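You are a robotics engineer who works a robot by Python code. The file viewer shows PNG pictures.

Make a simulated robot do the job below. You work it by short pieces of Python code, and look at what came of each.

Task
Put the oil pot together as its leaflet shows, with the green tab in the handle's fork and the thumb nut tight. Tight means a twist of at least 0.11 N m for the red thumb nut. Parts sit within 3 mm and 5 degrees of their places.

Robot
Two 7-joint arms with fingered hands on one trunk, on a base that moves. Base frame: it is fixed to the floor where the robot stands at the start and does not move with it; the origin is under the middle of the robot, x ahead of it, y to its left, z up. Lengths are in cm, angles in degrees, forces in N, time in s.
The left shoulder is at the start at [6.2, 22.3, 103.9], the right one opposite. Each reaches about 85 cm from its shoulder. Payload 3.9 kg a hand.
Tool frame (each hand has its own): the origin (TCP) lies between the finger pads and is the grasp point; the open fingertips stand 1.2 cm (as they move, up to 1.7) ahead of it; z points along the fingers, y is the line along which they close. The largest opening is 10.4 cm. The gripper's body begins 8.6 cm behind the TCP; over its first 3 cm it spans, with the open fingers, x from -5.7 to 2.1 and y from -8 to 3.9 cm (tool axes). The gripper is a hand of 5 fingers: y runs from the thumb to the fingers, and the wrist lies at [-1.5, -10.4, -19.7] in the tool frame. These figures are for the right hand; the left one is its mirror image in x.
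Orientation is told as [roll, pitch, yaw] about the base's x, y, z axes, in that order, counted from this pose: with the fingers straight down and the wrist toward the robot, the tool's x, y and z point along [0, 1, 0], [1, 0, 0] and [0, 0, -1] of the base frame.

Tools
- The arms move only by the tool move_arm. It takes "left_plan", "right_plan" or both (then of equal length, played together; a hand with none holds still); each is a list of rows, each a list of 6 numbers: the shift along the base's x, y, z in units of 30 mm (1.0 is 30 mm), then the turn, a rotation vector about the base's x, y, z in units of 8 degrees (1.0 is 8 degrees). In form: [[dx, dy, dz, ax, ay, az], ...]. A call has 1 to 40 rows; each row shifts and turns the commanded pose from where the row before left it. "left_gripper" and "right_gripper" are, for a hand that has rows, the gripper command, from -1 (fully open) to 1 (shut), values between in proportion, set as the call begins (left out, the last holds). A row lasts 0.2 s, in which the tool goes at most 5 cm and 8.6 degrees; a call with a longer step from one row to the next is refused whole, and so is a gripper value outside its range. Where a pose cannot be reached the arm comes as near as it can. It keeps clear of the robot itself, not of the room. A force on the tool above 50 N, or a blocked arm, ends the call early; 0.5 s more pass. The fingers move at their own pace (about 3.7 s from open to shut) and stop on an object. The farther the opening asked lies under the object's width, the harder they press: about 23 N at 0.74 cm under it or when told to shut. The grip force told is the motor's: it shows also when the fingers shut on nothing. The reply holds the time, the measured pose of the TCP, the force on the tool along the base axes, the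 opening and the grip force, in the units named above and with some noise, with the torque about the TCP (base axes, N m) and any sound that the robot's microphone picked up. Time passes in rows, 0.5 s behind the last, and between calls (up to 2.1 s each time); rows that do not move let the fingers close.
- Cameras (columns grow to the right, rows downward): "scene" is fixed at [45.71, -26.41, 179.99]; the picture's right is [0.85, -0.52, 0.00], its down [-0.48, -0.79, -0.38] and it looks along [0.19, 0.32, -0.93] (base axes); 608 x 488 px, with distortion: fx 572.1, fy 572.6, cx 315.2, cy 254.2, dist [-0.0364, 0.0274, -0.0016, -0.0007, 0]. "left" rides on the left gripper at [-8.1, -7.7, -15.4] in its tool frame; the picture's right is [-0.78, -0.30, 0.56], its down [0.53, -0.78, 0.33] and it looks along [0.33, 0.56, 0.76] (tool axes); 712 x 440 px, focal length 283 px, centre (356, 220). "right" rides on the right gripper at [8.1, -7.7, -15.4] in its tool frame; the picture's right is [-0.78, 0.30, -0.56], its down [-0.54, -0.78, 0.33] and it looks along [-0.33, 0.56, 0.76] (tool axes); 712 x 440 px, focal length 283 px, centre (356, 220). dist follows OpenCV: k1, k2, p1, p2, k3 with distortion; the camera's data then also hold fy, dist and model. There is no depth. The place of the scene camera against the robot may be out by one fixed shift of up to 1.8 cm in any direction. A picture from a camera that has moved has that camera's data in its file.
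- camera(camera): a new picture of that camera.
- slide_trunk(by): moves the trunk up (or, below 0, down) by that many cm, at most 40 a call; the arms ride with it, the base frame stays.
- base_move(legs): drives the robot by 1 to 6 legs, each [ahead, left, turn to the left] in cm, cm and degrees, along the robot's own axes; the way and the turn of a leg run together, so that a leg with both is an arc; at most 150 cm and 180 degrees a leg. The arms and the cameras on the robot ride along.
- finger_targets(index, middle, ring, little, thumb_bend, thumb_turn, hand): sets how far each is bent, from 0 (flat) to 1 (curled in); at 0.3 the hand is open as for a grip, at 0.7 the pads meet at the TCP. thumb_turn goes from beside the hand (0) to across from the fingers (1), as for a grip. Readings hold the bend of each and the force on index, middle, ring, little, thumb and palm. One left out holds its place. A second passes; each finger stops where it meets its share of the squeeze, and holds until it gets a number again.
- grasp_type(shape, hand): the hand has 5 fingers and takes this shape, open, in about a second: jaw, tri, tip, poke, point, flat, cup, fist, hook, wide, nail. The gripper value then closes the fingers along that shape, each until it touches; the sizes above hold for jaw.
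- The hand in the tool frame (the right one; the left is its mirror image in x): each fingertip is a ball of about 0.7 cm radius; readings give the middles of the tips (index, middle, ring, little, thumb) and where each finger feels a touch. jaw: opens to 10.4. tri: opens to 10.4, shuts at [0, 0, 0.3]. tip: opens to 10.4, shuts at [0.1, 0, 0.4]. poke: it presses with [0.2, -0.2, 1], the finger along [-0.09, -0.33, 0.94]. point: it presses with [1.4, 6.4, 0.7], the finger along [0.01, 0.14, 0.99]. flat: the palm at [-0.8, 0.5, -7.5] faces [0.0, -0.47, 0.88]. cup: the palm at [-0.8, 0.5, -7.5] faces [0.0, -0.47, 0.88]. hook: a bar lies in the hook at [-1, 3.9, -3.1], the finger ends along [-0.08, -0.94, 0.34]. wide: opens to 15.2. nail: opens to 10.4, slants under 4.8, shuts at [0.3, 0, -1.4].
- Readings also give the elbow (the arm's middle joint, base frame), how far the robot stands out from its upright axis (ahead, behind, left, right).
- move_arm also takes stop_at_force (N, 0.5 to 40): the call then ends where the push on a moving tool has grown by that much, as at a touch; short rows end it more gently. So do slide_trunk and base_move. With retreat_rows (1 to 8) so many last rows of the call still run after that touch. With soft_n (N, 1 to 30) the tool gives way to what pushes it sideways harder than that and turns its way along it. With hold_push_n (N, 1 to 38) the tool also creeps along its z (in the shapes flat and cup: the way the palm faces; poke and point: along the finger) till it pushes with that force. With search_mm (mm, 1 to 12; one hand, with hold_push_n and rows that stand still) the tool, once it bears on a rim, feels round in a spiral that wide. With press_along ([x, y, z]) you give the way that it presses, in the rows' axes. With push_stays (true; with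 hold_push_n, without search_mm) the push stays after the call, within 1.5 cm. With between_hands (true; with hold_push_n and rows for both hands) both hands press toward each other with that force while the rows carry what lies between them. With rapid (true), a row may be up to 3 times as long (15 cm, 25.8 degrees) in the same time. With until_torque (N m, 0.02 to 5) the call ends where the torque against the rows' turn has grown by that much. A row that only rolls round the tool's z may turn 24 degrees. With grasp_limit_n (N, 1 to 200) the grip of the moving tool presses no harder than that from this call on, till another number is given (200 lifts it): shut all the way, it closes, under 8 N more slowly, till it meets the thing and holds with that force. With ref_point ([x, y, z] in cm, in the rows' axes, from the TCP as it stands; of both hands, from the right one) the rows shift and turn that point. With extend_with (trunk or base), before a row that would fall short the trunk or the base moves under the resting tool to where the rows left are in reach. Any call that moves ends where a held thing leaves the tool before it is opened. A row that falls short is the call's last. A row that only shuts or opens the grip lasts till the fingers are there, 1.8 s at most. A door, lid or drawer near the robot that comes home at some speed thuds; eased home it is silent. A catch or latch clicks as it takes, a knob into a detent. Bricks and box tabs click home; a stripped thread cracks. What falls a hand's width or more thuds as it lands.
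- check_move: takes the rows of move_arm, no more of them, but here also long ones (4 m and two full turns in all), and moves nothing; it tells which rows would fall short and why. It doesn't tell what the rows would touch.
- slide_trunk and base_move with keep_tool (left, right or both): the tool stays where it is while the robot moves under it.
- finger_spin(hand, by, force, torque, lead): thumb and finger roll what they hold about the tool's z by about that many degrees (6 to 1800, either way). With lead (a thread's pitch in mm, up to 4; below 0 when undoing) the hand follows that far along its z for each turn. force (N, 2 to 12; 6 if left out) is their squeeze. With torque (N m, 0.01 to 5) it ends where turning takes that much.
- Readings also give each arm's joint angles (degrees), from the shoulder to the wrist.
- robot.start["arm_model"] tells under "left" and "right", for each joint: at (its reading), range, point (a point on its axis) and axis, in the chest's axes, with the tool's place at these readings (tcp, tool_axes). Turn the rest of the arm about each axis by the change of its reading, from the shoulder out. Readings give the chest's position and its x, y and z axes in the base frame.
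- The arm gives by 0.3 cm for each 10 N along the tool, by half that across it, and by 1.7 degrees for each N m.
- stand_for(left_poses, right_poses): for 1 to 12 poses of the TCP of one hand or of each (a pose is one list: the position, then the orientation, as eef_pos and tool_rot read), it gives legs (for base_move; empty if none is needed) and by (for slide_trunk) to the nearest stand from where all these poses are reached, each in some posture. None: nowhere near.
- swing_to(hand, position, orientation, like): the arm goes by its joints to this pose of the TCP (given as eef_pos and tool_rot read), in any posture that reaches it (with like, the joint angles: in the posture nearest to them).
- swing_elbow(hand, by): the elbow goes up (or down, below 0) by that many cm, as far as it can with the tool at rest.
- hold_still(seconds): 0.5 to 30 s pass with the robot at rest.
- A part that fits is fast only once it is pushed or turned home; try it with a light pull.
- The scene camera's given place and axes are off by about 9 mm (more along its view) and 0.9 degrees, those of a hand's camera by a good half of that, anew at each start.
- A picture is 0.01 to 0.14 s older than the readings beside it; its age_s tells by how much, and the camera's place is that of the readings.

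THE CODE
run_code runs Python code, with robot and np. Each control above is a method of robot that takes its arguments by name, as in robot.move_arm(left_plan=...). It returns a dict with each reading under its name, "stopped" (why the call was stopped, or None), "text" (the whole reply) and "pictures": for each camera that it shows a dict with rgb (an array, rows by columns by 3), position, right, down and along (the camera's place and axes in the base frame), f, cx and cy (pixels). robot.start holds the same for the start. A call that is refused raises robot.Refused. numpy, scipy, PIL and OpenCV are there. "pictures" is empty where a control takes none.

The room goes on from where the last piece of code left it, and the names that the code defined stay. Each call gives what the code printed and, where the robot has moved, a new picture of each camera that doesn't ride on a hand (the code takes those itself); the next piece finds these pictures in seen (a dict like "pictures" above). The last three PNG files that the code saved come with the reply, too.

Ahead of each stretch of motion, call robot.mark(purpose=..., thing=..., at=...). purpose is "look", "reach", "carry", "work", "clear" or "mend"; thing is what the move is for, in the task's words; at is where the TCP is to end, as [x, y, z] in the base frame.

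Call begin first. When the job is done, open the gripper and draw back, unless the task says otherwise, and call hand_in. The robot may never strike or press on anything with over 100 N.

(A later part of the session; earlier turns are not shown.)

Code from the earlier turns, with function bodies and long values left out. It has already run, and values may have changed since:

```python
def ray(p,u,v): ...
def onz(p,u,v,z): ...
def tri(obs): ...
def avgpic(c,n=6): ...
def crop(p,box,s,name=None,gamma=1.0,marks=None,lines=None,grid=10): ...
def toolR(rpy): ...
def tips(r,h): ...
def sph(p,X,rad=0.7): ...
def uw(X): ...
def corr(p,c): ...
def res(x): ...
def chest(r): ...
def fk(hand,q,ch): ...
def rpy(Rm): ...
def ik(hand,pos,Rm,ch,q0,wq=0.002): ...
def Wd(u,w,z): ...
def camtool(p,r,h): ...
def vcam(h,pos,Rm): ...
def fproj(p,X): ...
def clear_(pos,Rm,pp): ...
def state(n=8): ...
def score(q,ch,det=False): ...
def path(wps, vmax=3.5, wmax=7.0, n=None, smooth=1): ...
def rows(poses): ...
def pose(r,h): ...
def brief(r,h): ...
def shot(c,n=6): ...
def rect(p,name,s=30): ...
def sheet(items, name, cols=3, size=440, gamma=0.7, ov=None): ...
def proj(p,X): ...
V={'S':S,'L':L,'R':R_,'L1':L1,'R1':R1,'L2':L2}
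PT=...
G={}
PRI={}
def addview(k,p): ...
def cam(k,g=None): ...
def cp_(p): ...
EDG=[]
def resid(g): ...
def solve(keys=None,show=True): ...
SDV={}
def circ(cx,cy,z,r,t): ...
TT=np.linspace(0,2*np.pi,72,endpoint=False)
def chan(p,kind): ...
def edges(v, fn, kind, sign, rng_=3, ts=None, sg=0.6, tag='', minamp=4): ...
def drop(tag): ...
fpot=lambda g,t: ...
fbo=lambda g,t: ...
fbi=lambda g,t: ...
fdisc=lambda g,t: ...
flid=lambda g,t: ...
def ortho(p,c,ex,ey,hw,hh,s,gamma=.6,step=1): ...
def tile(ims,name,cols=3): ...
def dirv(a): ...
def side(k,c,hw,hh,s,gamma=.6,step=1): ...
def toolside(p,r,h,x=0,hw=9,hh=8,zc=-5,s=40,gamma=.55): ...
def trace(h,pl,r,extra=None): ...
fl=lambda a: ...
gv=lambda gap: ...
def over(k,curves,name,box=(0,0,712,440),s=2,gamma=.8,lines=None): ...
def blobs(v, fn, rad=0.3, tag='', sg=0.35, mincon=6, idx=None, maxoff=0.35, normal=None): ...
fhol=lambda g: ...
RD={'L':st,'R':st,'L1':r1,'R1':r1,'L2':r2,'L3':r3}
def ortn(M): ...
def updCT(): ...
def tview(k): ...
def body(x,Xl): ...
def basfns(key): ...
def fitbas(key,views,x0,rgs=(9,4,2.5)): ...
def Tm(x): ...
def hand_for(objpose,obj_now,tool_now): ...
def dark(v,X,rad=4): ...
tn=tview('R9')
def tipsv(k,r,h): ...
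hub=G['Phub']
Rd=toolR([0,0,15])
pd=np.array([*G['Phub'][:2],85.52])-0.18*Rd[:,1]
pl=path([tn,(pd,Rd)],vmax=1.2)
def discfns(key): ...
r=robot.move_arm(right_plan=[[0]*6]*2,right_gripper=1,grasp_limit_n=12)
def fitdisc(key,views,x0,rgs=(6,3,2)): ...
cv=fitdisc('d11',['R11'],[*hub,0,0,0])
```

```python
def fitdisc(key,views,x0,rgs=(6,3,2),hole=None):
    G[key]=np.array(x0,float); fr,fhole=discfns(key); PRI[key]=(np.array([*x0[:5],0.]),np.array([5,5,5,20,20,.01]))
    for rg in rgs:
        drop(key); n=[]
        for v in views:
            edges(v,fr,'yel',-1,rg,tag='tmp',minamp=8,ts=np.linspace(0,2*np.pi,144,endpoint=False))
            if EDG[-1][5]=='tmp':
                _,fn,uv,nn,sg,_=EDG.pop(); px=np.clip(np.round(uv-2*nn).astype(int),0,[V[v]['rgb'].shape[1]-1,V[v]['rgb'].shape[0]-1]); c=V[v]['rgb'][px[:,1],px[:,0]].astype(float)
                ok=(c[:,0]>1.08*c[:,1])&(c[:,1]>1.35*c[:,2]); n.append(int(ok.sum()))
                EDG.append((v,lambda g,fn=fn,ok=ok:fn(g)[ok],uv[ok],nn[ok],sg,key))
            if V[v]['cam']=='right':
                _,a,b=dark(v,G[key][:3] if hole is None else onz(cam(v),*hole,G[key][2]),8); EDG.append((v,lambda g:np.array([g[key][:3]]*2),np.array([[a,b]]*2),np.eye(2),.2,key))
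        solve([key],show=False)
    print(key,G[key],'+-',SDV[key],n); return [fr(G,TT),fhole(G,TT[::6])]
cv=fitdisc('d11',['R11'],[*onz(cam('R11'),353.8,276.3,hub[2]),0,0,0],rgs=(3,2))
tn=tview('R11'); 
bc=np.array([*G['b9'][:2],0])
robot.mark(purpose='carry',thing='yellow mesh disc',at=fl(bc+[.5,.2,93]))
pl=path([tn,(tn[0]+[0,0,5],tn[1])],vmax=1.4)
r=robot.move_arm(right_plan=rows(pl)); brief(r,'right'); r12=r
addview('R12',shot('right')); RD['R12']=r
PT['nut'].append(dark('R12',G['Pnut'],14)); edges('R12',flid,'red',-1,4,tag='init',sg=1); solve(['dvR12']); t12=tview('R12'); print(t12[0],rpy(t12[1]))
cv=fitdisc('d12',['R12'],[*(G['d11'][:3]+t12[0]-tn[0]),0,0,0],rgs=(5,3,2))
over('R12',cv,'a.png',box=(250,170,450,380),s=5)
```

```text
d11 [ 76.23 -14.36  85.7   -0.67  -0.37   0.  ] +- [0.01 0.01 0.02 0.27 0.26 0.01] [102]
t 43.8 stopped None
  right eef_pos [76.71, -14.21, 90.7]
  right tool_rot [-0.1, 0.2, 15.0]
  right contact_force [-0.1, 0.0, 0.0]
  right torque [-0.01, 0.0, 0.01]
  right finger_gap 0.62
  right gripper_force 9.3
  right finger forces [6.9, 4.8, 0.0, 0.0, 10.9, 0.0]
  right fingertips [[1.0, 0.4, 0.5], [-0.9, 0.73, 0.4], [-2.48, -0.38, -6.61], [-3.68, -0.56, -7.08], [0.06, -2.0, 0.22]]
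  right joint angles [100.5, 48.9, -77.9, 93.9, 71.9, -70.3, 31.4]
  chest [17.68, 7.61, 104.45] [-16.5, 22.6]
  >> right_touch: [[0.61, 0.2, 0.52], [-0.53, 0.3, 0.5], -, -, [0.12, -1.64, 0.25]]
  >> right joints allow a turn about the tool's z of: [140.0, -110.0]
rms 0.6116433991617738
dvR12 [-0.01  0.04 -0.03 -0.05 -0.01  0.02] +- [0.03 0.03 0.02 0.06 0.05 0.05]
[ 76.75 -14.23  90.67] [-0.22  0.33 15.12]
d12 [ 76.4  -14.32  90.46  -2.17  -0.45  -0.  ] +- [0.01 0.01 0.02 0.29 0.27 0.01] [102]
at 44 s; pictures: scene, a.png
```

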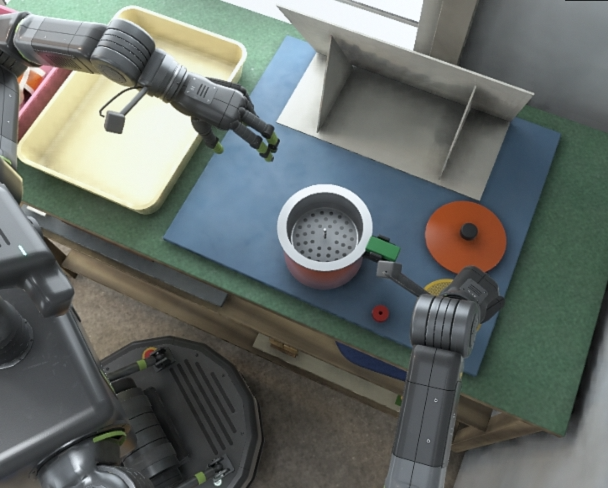

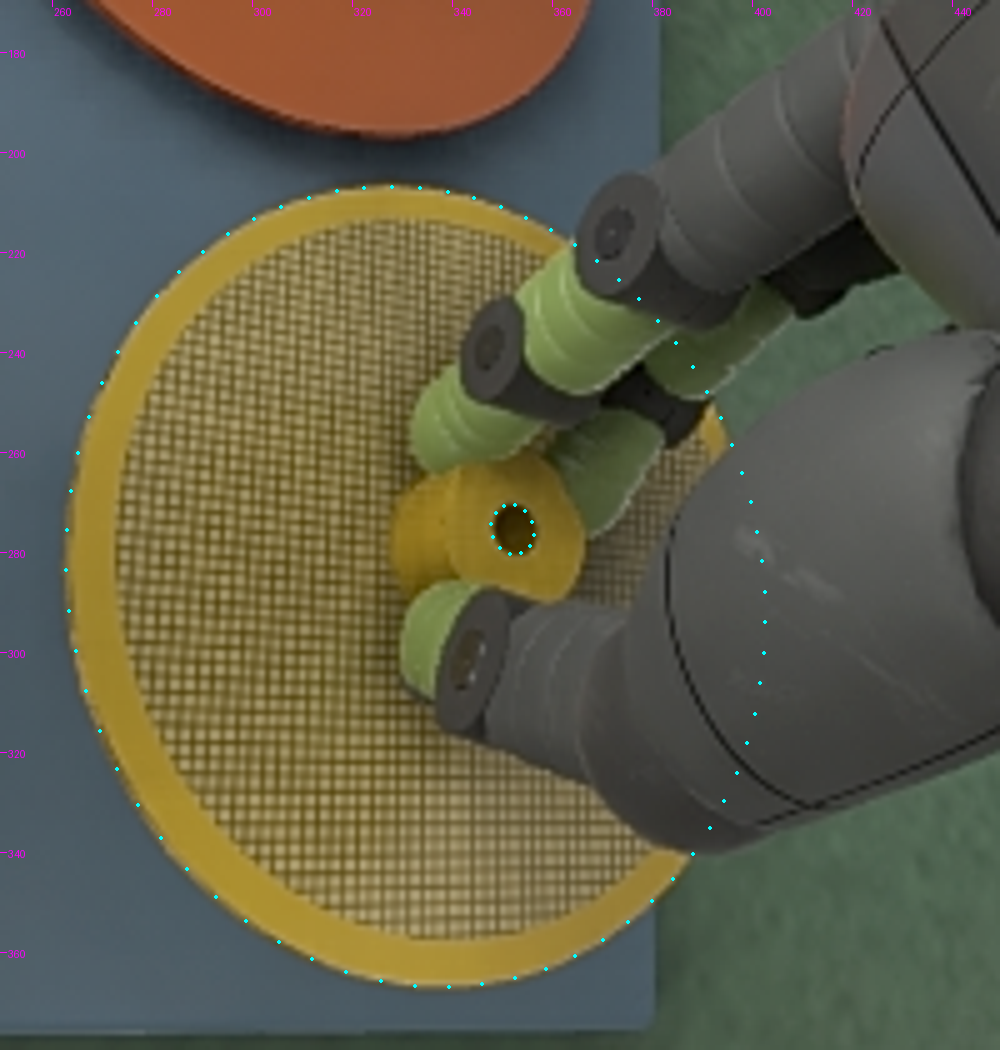

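```python
ob=Tm(G['d12']); tn=t12
opl=path([ob,Tm([75.8,-13.1,97.6,-1,0,1]),Tm([71.5,-4.3,100.8,0,0,6]),Tm([*bc[:2],97.6,0,0,12])],vmax=2.4,wmax=6)
pl=[hand_for(o,ob,tn) for o in opl]
for o in opl: print(o[0],round(o[0][2]-2.7-95.55,1))
opl=path([ob,Tm([75.8,-13.1,97.6,-1,0,1]),Tm([71.5,-4.3,100.8,0,0,6]),Tm([bc[0]+.5,bc[1]-1,99.6,0,0,11.5]),Tm([*bc[:2],97.8,0,0,12])],vmax=2.4,wmax=6)
pl=[hand_for(o,ob,tn) for o in opl]
ck=robot.check_move(right_plan=rows(pl))['text']; print(ck)
assert 'every row is in reach' in ck
r=robot.move_arm(right_plan=rows(pl)); brief(r,'right'); r13=r
def views(n,r,cams=('left','right','scene')):
    for c in cams:
        k=c[0].upper()+str(n); addview(k,shot(c))
        if c!='scene': RD[k]=r
views(13,r)
fo,fi,fh=basfns('b9'); G['d13']=np.array([*bc[:2],97.8,0,0,0]); fr,fhole=discfns('d13'); cv=[fo(G,TT),fi(G,TT),fr(G,TT),fhole(G,TT[::6])]
over('R13',cv,'a.png',box=(200,150,480,420),s=4); over('L13',cv,'b.png',box=(330,60,520,240),s=5)
```

```text
[ 76.4  -14.32  90.46] -7.8
[ 76.4  -14.31  91.27] -7.0
[ 76.35 -14.21  92.84] -5.4
[ 76.2  -13.91  94.98] -3.3
[ 75.95 -13.4   96.93] -1.3
[ 75.59 -12.66  98.14] -0.1
[ 74.83 -11.11  99.15] 0.9
[73.79 -8.97 99.99] 1.7
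[ 72.64  -6.62 100.57] 2.3
[ 71.57  -4.43 100.8 ] 2.5
[ 70.6   -2.49 100.73] 2.5
[ 69.63  -0.54 100.48] 2.2
[ 68.65   1.41 100.04] 1.8
[67.67  3.36 99.36] 1.1
[66.82  5.04 98.58] 0.3
[66.24  6.17 97.95] -0.3
[65.96  6.73 97.6 ] -0.7
every row is in reach
right fingertips at the last pose, as now bent (base frame): [[66.3, 8.0, 97.6], [67.3, 6.4, 97.6], [67.1, 4.2, 104.5], [67.6, 3.1, 105.0], [64.4, 6.0, 97.7]]
t 48.3 stopped None
  right eef_pos [66.13, 6.87, 98.04]
  right tool_rot [1.9, -0.2, 26.9]
  right contact_force [-0.2, -0.5, -0.6]
  right torque [0.01, -0.02, -0.02]
  right finger_gap 0.47
  right gripper_force 8.7
  right finger forces [8.2, 5.0, 0.1, 0.1, 9.9, 0.0]
  right fingertips [[0.89, 0.4, 0.49], [-0.73, 0.55, 0.44], [-2.48, -0.38, -6.61], [-3.68, -0.56, -7.08], [-0.04, -2.2, 0.37]]
  right joint angles [110.3, 28.3, -76.5, 105.7, 75.1, -80.6, 52.8]
  chest [17.75, 7.7, 104.61] [-16.5, 22.6]
  >> right_touch: [[0.64, 0.17, 0.52], [-0.49, 0.37, 0.46], -, -, [0.01, -1.74, 0.44]]
  >> right joints allow a turn about the tool's z of: [140.0, -130.0]
at 48 s; pictures: scene, a.png, b.png
```

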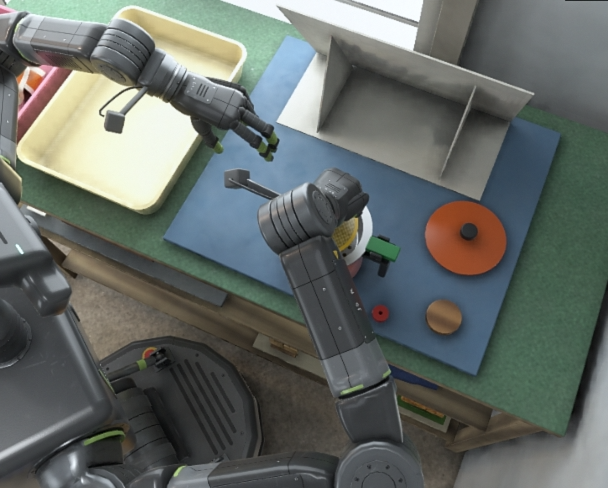

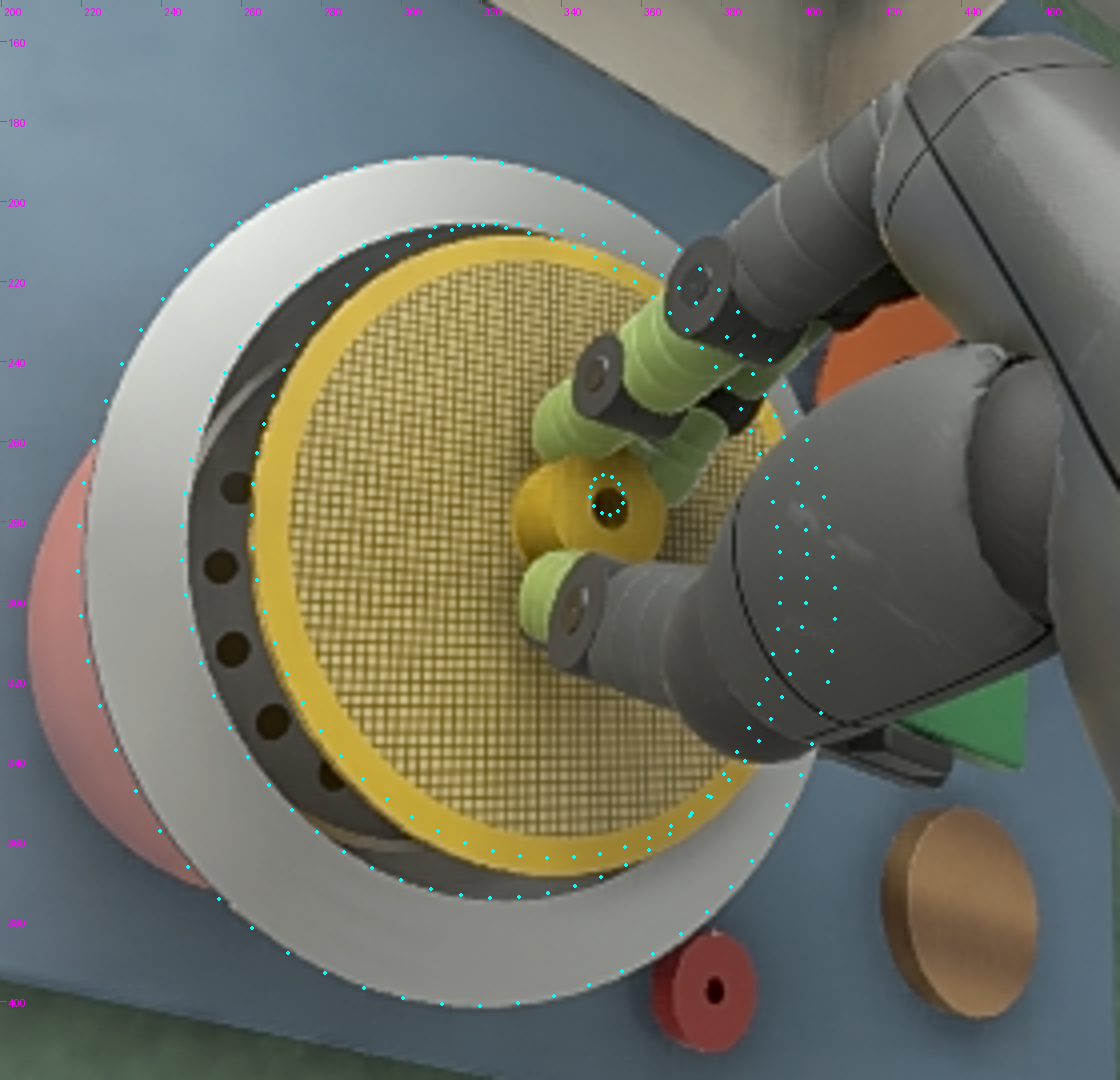

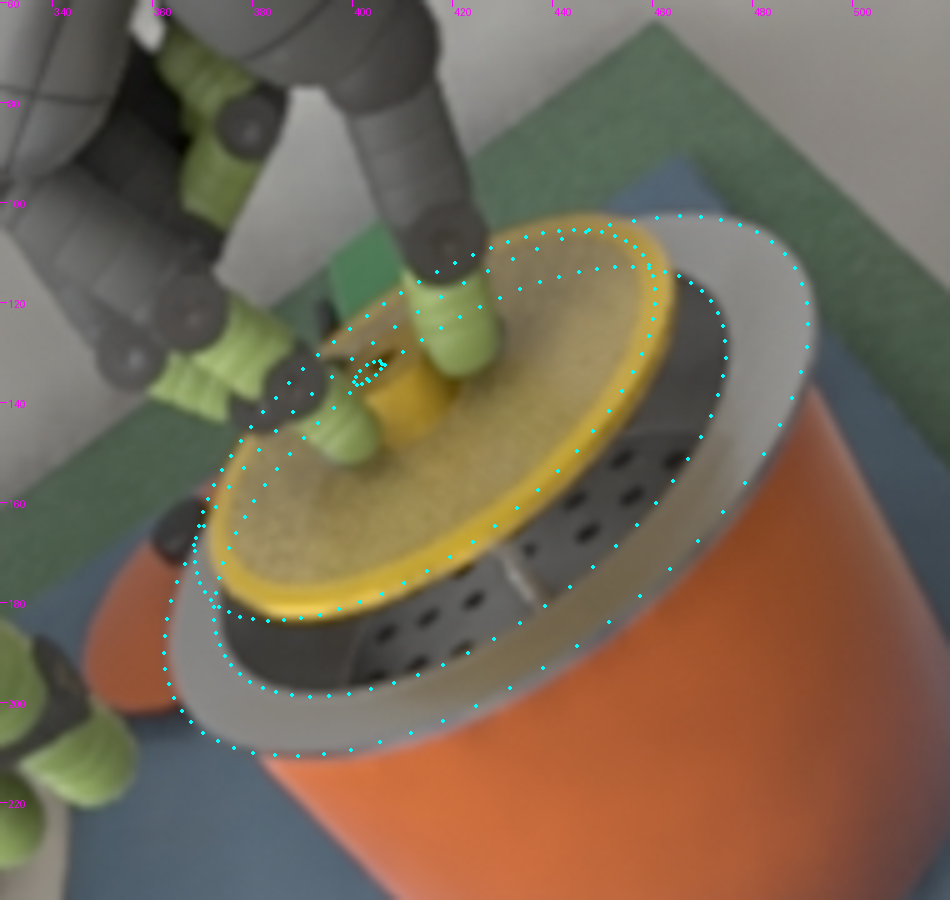

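```python
def reg(v,key='b9',rgs=(4,2),nut=True):
    fo,fi,fh=basfns(key)
    if nut and V[v]['cam']=='right' and all(o[0]!=v for o in PT['nut']): PT['nut'].append(dark(v,G['Pnut'],7))
    for rg in rgs:
        drop('reg'+v); n=(edges(v,fo,'R',-1,rg,tag='reg'+v,minamp=12),edges(v,fi,'B',1,rg,tag='reg'+v,minamp=12),blobs(v,fh,tag='reg'+v,mincon=15))
        solve(['dv'+v],show=False)
    print(v,G['dv'+v],n)
reg('R13');reg('L13')
cv=fitdisc('d13',['R13','L13'],[*bc[:2]+[-.25,0],97.85,0,0,0],rgs=(4,2.5,2))
print('offset',G['d13'][:2]-G['b9'][:2],'bottom',body(G['d13'],np.array([[0,0,-1.7]]))[0,:2]-G['b9'][:2])
cv+=[fo(G,TT),fi(G,TT),fh(G)]
over('R13',cv,'a.png',box=(200,150,480,420),s=4); over('L13',cv,'b.png',box=(330,60,520,240),s=5)
t13=tview('R13'); print(t13[0],rpy(t13[1]))
```

```text
R13 [-0.09  0.05  0.07  0.08 -0.09  0.01] (58, 53, 2)
L13 [-0.06  0.04 -0.01 -0.08 -0.04  0.01] (33, 37, 8)
d13 [65.76  6.64 97.75 -2.16 -1.34 -0.  ] +- [0.01 0.01 0.01 0.12 0.13 0.01] [102, 124]
offset [-0.2  -0.09] bottom [-0.16 -0.15]
[66.15  6.8  97.96] [ 1.95 -0.11 26.87]
at 48 s; pictures: a.png, b.png
```

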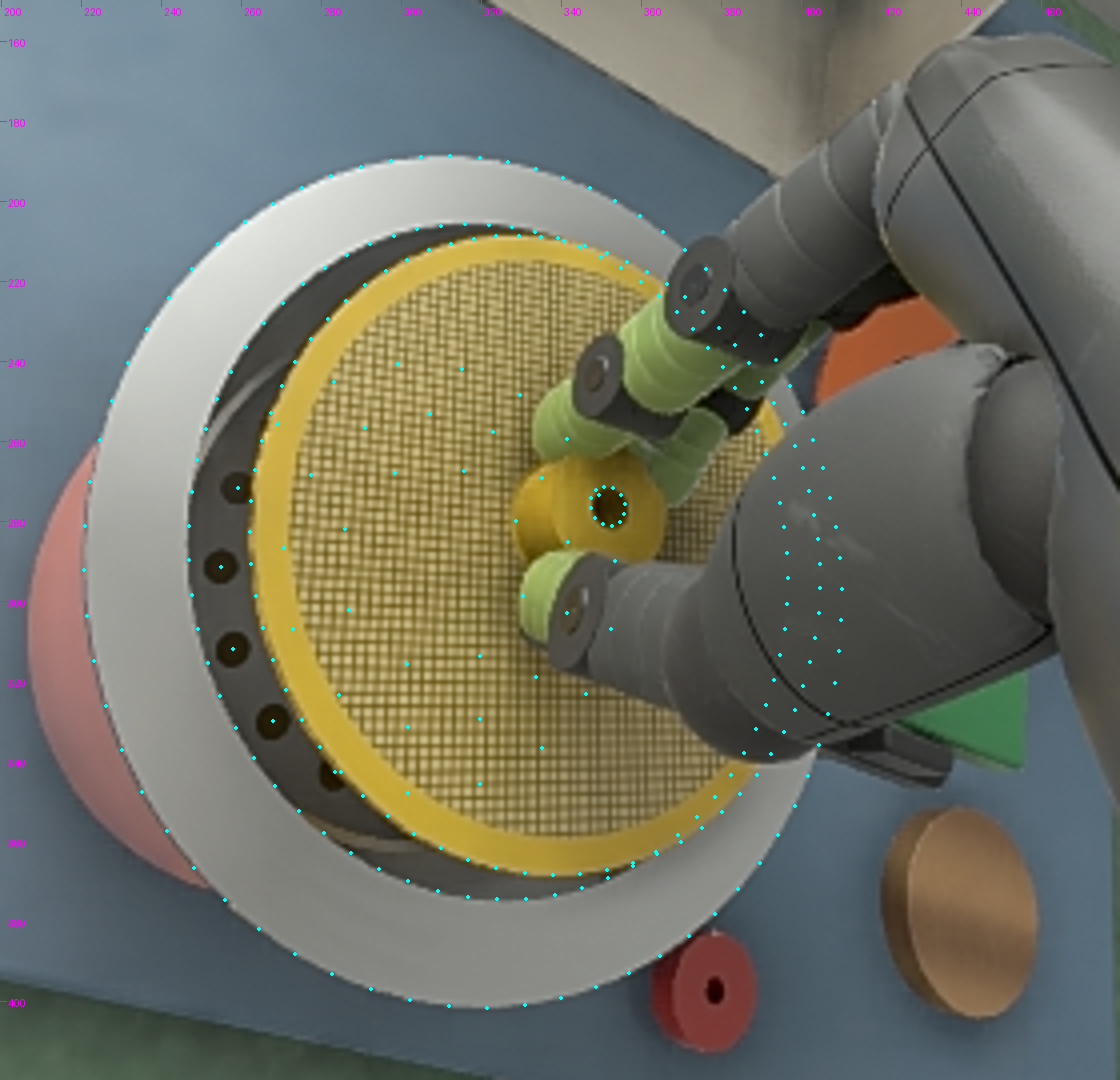

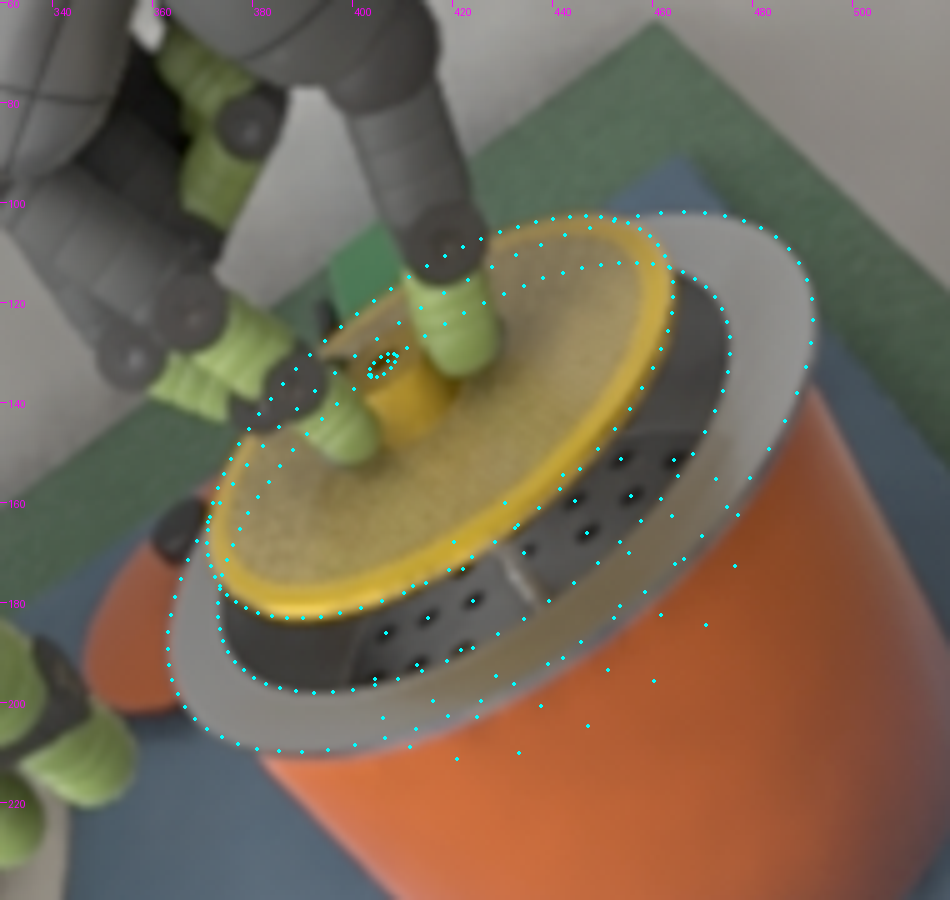

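```python
x=G['d13'].copy(); x[3:5]=[-1.3,-1.0]; ob=Tm(x)
opl=path([ob,Tm([*bc[:2],96.8,0,0,0]),Tm([*bc[:2],95.65,0,0,0])],vmax=.7)
r=robot.move_arm(right_plan=rows([hand_for(o,ob,t13) for o in opl]),stop_at_force=3); brief(r,'right'); r14=r
views(14,r,('left','right')); reg('R14');reg('L14')
cv=fitdisc('d14',['R14'],[*bc[:2],95.65,0,0,0],rgs=(4,2.5,2))
cv=fitdisc('d14',['R14','L14'],G['d14'],rgs=(2.5,2))
print('offset',G['d14'][:2]-G['b9'][:2],'bottom',body(G['d14'],np.array([[0,0,-1.7]]))[0,:2]-G['b9'][:2])
cv+=[fo(G,TT),fi(G,TT)]
over('R14',cv,'a.png',box=(200,150,480,420),s=4); over('L14',cv,'b.png',box=(330,60,520,240),s=5)
t14=tview('R14'); print(t14[0],rpy(t14[1]))
```

```text
t 50.2 stopped None
  right eef_pos [66.52, 6.9, 95.78]
  right tool_rot [3.5, 0.3, 26.9]
  right contact_force [-0.3, -1.0, 0.6]
  right torque [0.03, -0.02, -0.03]
  right finger_gap 0.55
  right gripper_force 8.4
  right finger forces [8.2, 3.6, 0.1, 0.0, 10.9, 0.0]
  right fingertips [[0.97, 0.49, 0.5], [-0.94, 0.73, 0.35], [-2.48, -0.38, -6.61], [-3.68, -0.56, -7.08], [0.11, -2.09, 0.29]]
  right joint angles [107.4, 29.0, -77.1, 106.1, 73.6, -78.4, 53.2]
  chest [17.76, 7.7, 104.61] [-16.5, 22.6]
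  >> right_touch: [[0.71, 0.17, 0.43], [-0.55, 0.23, 0.29], -, -, [0.12, -1.62, 0.31]]
  >> right joints allow a turn about the tool's z of: [150.0, -140.0]
R14 [-0.01  0.11  0.01  0.02 -0.04  0.02] (57, 55, 0)
L14 [-0.04  0.05 -0.03 -0.03 -0.07  0.01] (40, 61, 0)
d14 [66.19  6.82 95.54  0.51  3.93  0.  ] +- [0.01 0.01 0.02 0.24 0.24 0.01] [101]
d14 [66.15  6.81 95.66  0.27  3.72 -0.  ] +- [0.01 0.01 0.01 0.13 0.13 0.01] [100, 125]
offset [0.2  0.08] bottom [0.09 0.09]
[66.45  6.9  95.73] [ 3.63  0.39 26.88]
at 50 s; pictures: scene, a.png, b.png
```

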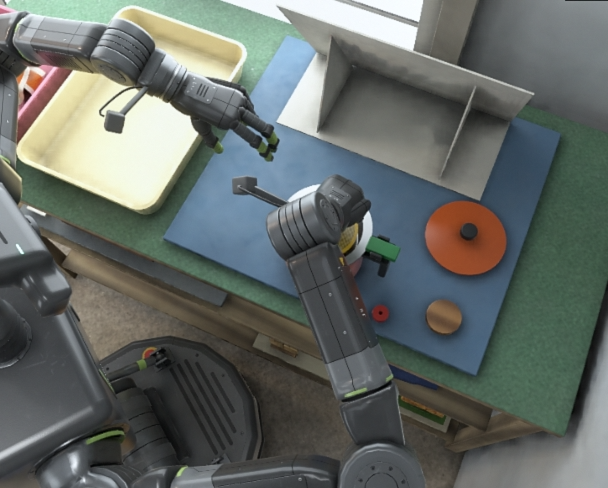

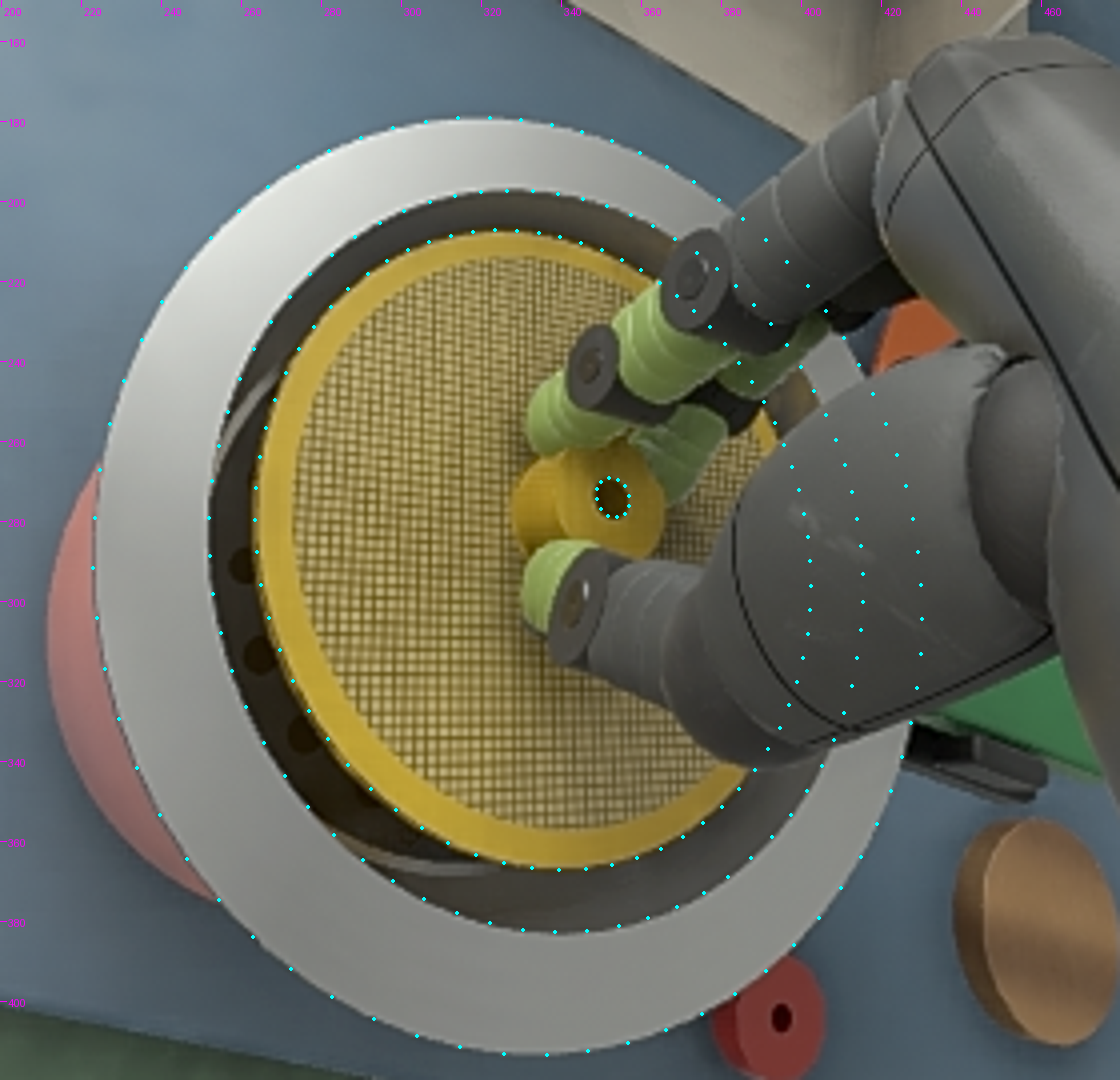

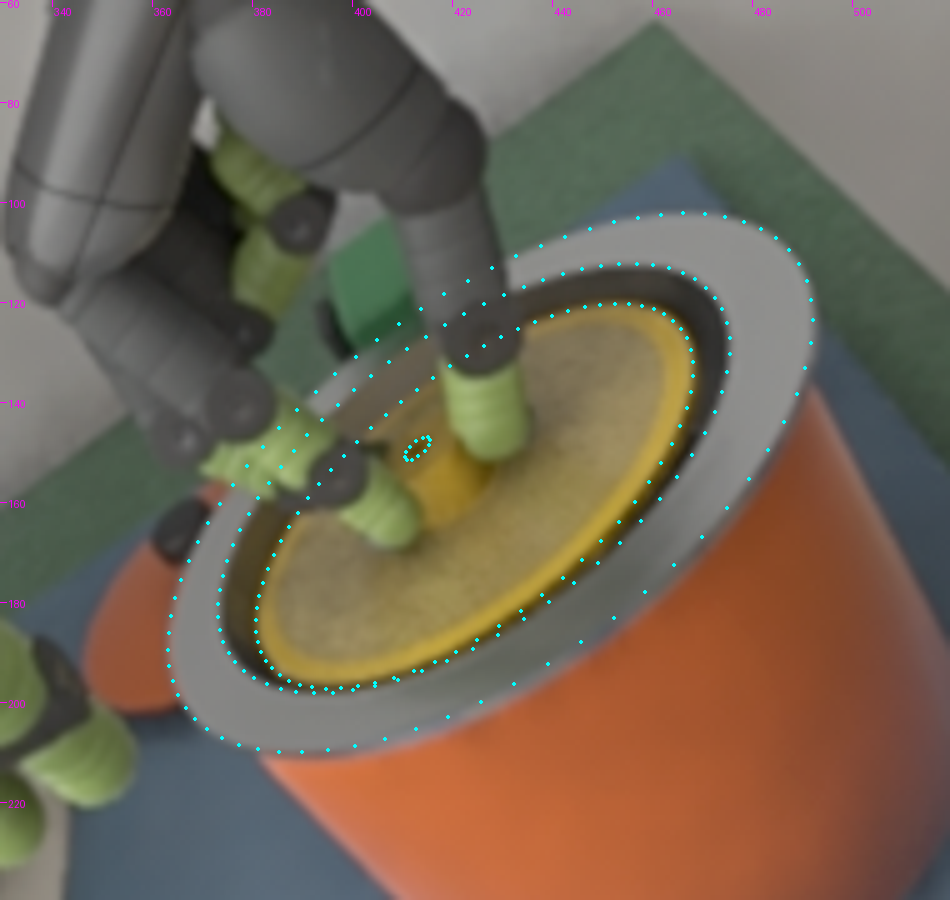

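```python
x=G['d14'].copy(); ob=Tm(x); ob=(body(x,np.array([[0,0,-1.7]]))[0],ob[1])
zs=[93.85,93.75,93.65,93.5,93.35,93.2,93.0,92.75,92.5,92.2,91.9,91.6,91.3,91.0,90.8,90.6,90.45,90.3,90.15]
tg=np.array([*bc[:2],0,0.3,1.2,0]); x0=np.array([*ob[0],*x[3:]]); opl=[ob]
for i,z in enumerate(zs):
    y=x0+(tg-x0)*min(1,(i+1)/2); y[2]=z; opl.append(Tm(y))
robot.mark(purpose='carry',thing='yellow mesh disc',at=fl(hand_for(opl[-3],ob,t14)[0]))
r=robot.move_arm(right_plan=rows([hand_for(o,ob,t14) for o in opl]),stop_at_force=3); brief(r,'right'); r15=r
views(15,r,('left','right')); reg('R15');reg('L15')
t15=tview('R15'); print(t15[0],rpy(t15[1]))
cv=fitdisc('d15',['R15'],[*bc[:2],G['d14'][2]+t15[0][2]-t14[0][2],0,0,0],rgs=(4,2.5,2))
print('offset',G['d15'][:2]-G['b9'][:2],'bottom',body(G['d15'],np.array([[0,0,-1.7]]))[0,:2]-G['b9'][:2])
cv+=[fo(G,TT),fi(G,TT)]
over('R15',cv,'a.png',box=(200,150,480,420),s=4); over('L15',cv,'b.png',box=(330,60,520,240),s=5)
```

```text
t 54.3 stopped None
  right eef_pos [66.45, 6.73, 92.12]
  right tool_rot [2.7, -1.9, 26.9]
  right contact_force [-0.2, 0.2, 0.2]
  right torque [-0.05, -0.03, 0.03]
  right finger_gap 0.59
  right gripper_force 10.1
  right finger forces [8.5, 4.8, 0.0, 0.0, 10.8, 0.0]
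  right fingertips [[0.97, 0.49, 0.5], [-0.94, 0.73, 0.35], [-2.48, -0.38, -6.61], [-3.68, -0.56, -7.08], [0.11, -2.09, 0.29]]
  right joint angles [104.6, 30.7, -80.5, 110.4, 67.1, -74.7, 56.4]
  chest [17.71, 7.79, 104.49] [-16.5, 22.6]
  >> right_touch: [[0.72, 0.19, 0.46], [-0.5, 0.41, 0.4], -, -, [0.1, -1.62, 0.31]]
  >> right joints allow a turn about the tool's z of: [160.0, -190.0]
R15 [-0.07  0.14 -0.02  0.1  -0.15  0.02] (55, 57, 0)
L15 [-0.06  0.07 -0.03 -0.03 -0.04 -0.  ] (33, 52, 0)
[66.33  6.77 92.12] [ 2.69 -1.82 27.04]
d15 [66.17  6.63 92.11 -1.15  3.3  -0.  ] +- [0.02 0.02 0.05 0.67 0.54 0.01] [37]
offset [ 0.21 -0.1 ] bottom [ 0.11 -0.13]
at 54 s; pictures: scene, a.png, b.png
```

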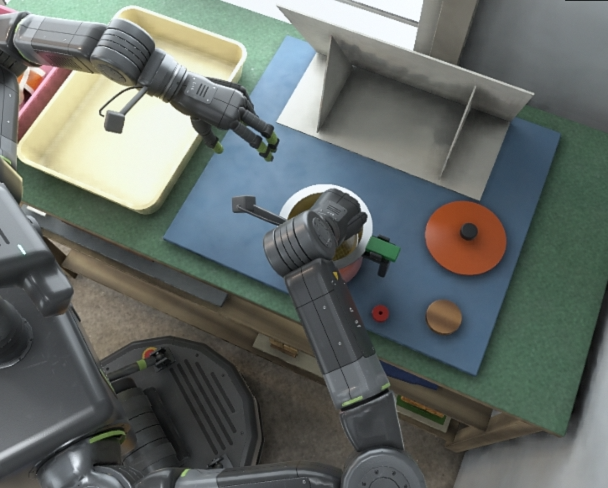

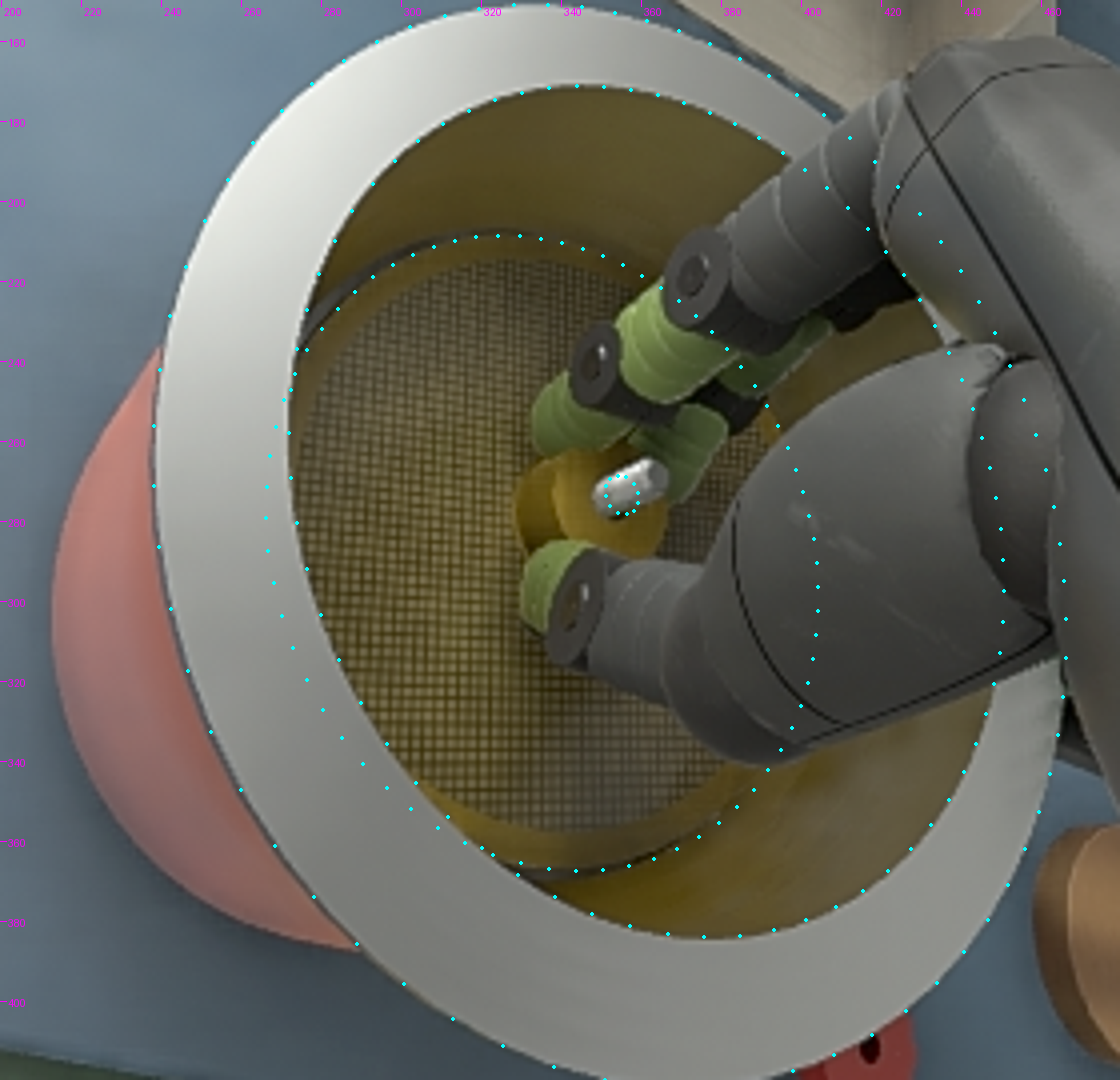

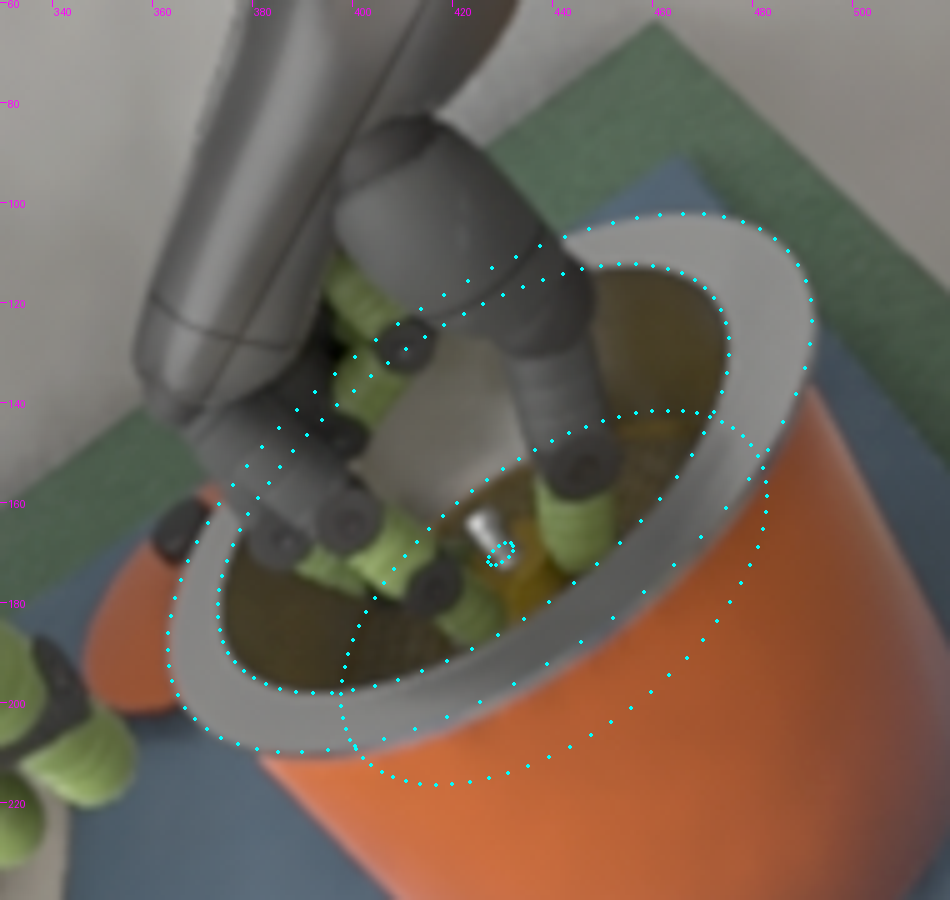

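```python
r=robot.move_arm(right_plan=[[-0.02,0.01,-0.04,0,0,0],[-0.01,0.01,-0.04,0,0,0],[0,0,-0.03,0,0,0]],stop_at_force=2.5); brief(r,'right')
p0=t15[0]+np.array(r['right_eef_pos'])-np.array(r15['right_eef_pos'])
up=np.array([p0[0],p0[1]-.3,99.3])
robot.mark(purpose='clear',thing='yellow mesh disc',at=fl(up))
pl=path([(p0,t15[1]),(up,toolR([0,0,24]))],vmax=2.0)
r=robot.move_arm(right_plan=[[0]*6]*4+rows(pl),right_gripper=gv(3.8)); brief(r,'right'); r16=r
views(16,r,('left','right')); reg('R16');reg('L16'); t16=tview('R16'); print(t16[0],rpy(t16[1]))
G['d16']=np.array([*bc[:2],92.0,0,0,0]); fr,fhole=discfns('d16')
cv=[fo(G,TT),fi(G,TT),fr(G,TT),circ(*bc[:2],92.0,1.1,TT[::3]),bc+[0,0,93.59]]
over('R16',cv,'a.png',box=(200,170,440,420),s=4,gamma=.6); over('L16',cv,'b.png',box=(350,90,500,220),s=7,gamma=.6)
```

```text
t 55.5 stopped stopped in row 3 (right hand): the force on the tool changed by as much as was asked; the commanded pose now lies on the row's line, as far along as the tool got
  right eef_pos [66.46, 6.95, 92.17]
  right tool_rot [2.7, -1.9, 26.9]
  right contact_force [-0.6, 0.7, 0.1]
  right torque [0.02, 0.03, 0.02]
  right finger_gap 0.54
  right gripper_force 12.0
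  right finger forces [10.6, 7.7, 0.0, 0.0, 13.7, 0.1]
  right fingertips [[1.02, 0.38, 0.49], [-0.87, 0.62, 0.4], [-2.48, -0.38, -6.61], [-3.68, -0.56, -7.08], [0.11, -2.09, 0.29]]
  right joint angles [104.6, 30.5, -80.4, 110.4, 67.0, -74.8, 56.5]
  chest [17.71, 7.78, 104.49] [-16.5, 22.7]
  >> right_touch: [[0.68, 0.08, 0.52], [-0.5, 0.4, 0.46], -, -, [0.08, -1.61, 0.3]]
  >> right joints allow a turn about the tool's z of: [160.0, -190.0]
  >> stopped in row 3 (right hand): the force on the tool changed by as much as was asked; the commanded pose now lies on the row's line, as far along as the tool got
t 59.1 stopped None
  right eef_pos [66.28, 6.7, 99.18]
  right tool_rot [0.1, -0.4, 23.9]
  right contact_force [0.0, 0.6, 0.5]
  right torque [0.02, 0.02, -0.01]
  right finger_gap 3.97
  right gripper_force 0.0
  right finger forces [0.1, 0.1, 0.0, 0.0, 0.0, 0.0]
  right fingertips [[0.82, 2.75, 0.31], [-0.92, 2.64, 0.39], [-2.56, -0.66, -5.56], [-3.57, -0.89, -6.16], [-0.06, -2.71, 0.33]]
  right joint angles [112.4, 26.8, -76.3, 104.9, 74.5, -84.2, 55.2]
  chest [17.71, 7.8, 104.49] [-16.5, 22.7]
  >> right joints allow a turn about the tool's z of: [130.0, -130.0]
R16 [-0.05  0.09 -0.02  0.03 -0.06 -0.01] (57, 61, 0)
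L16 [-0.04  0.05 -0.03 -0.02 -0.05  0.  ] (44, 64, 0)
[66.26  6.67 99.1 ] [ 0.07 -0.25 23.96]
at 59 s; pictures: scene, a.png, b.png
```

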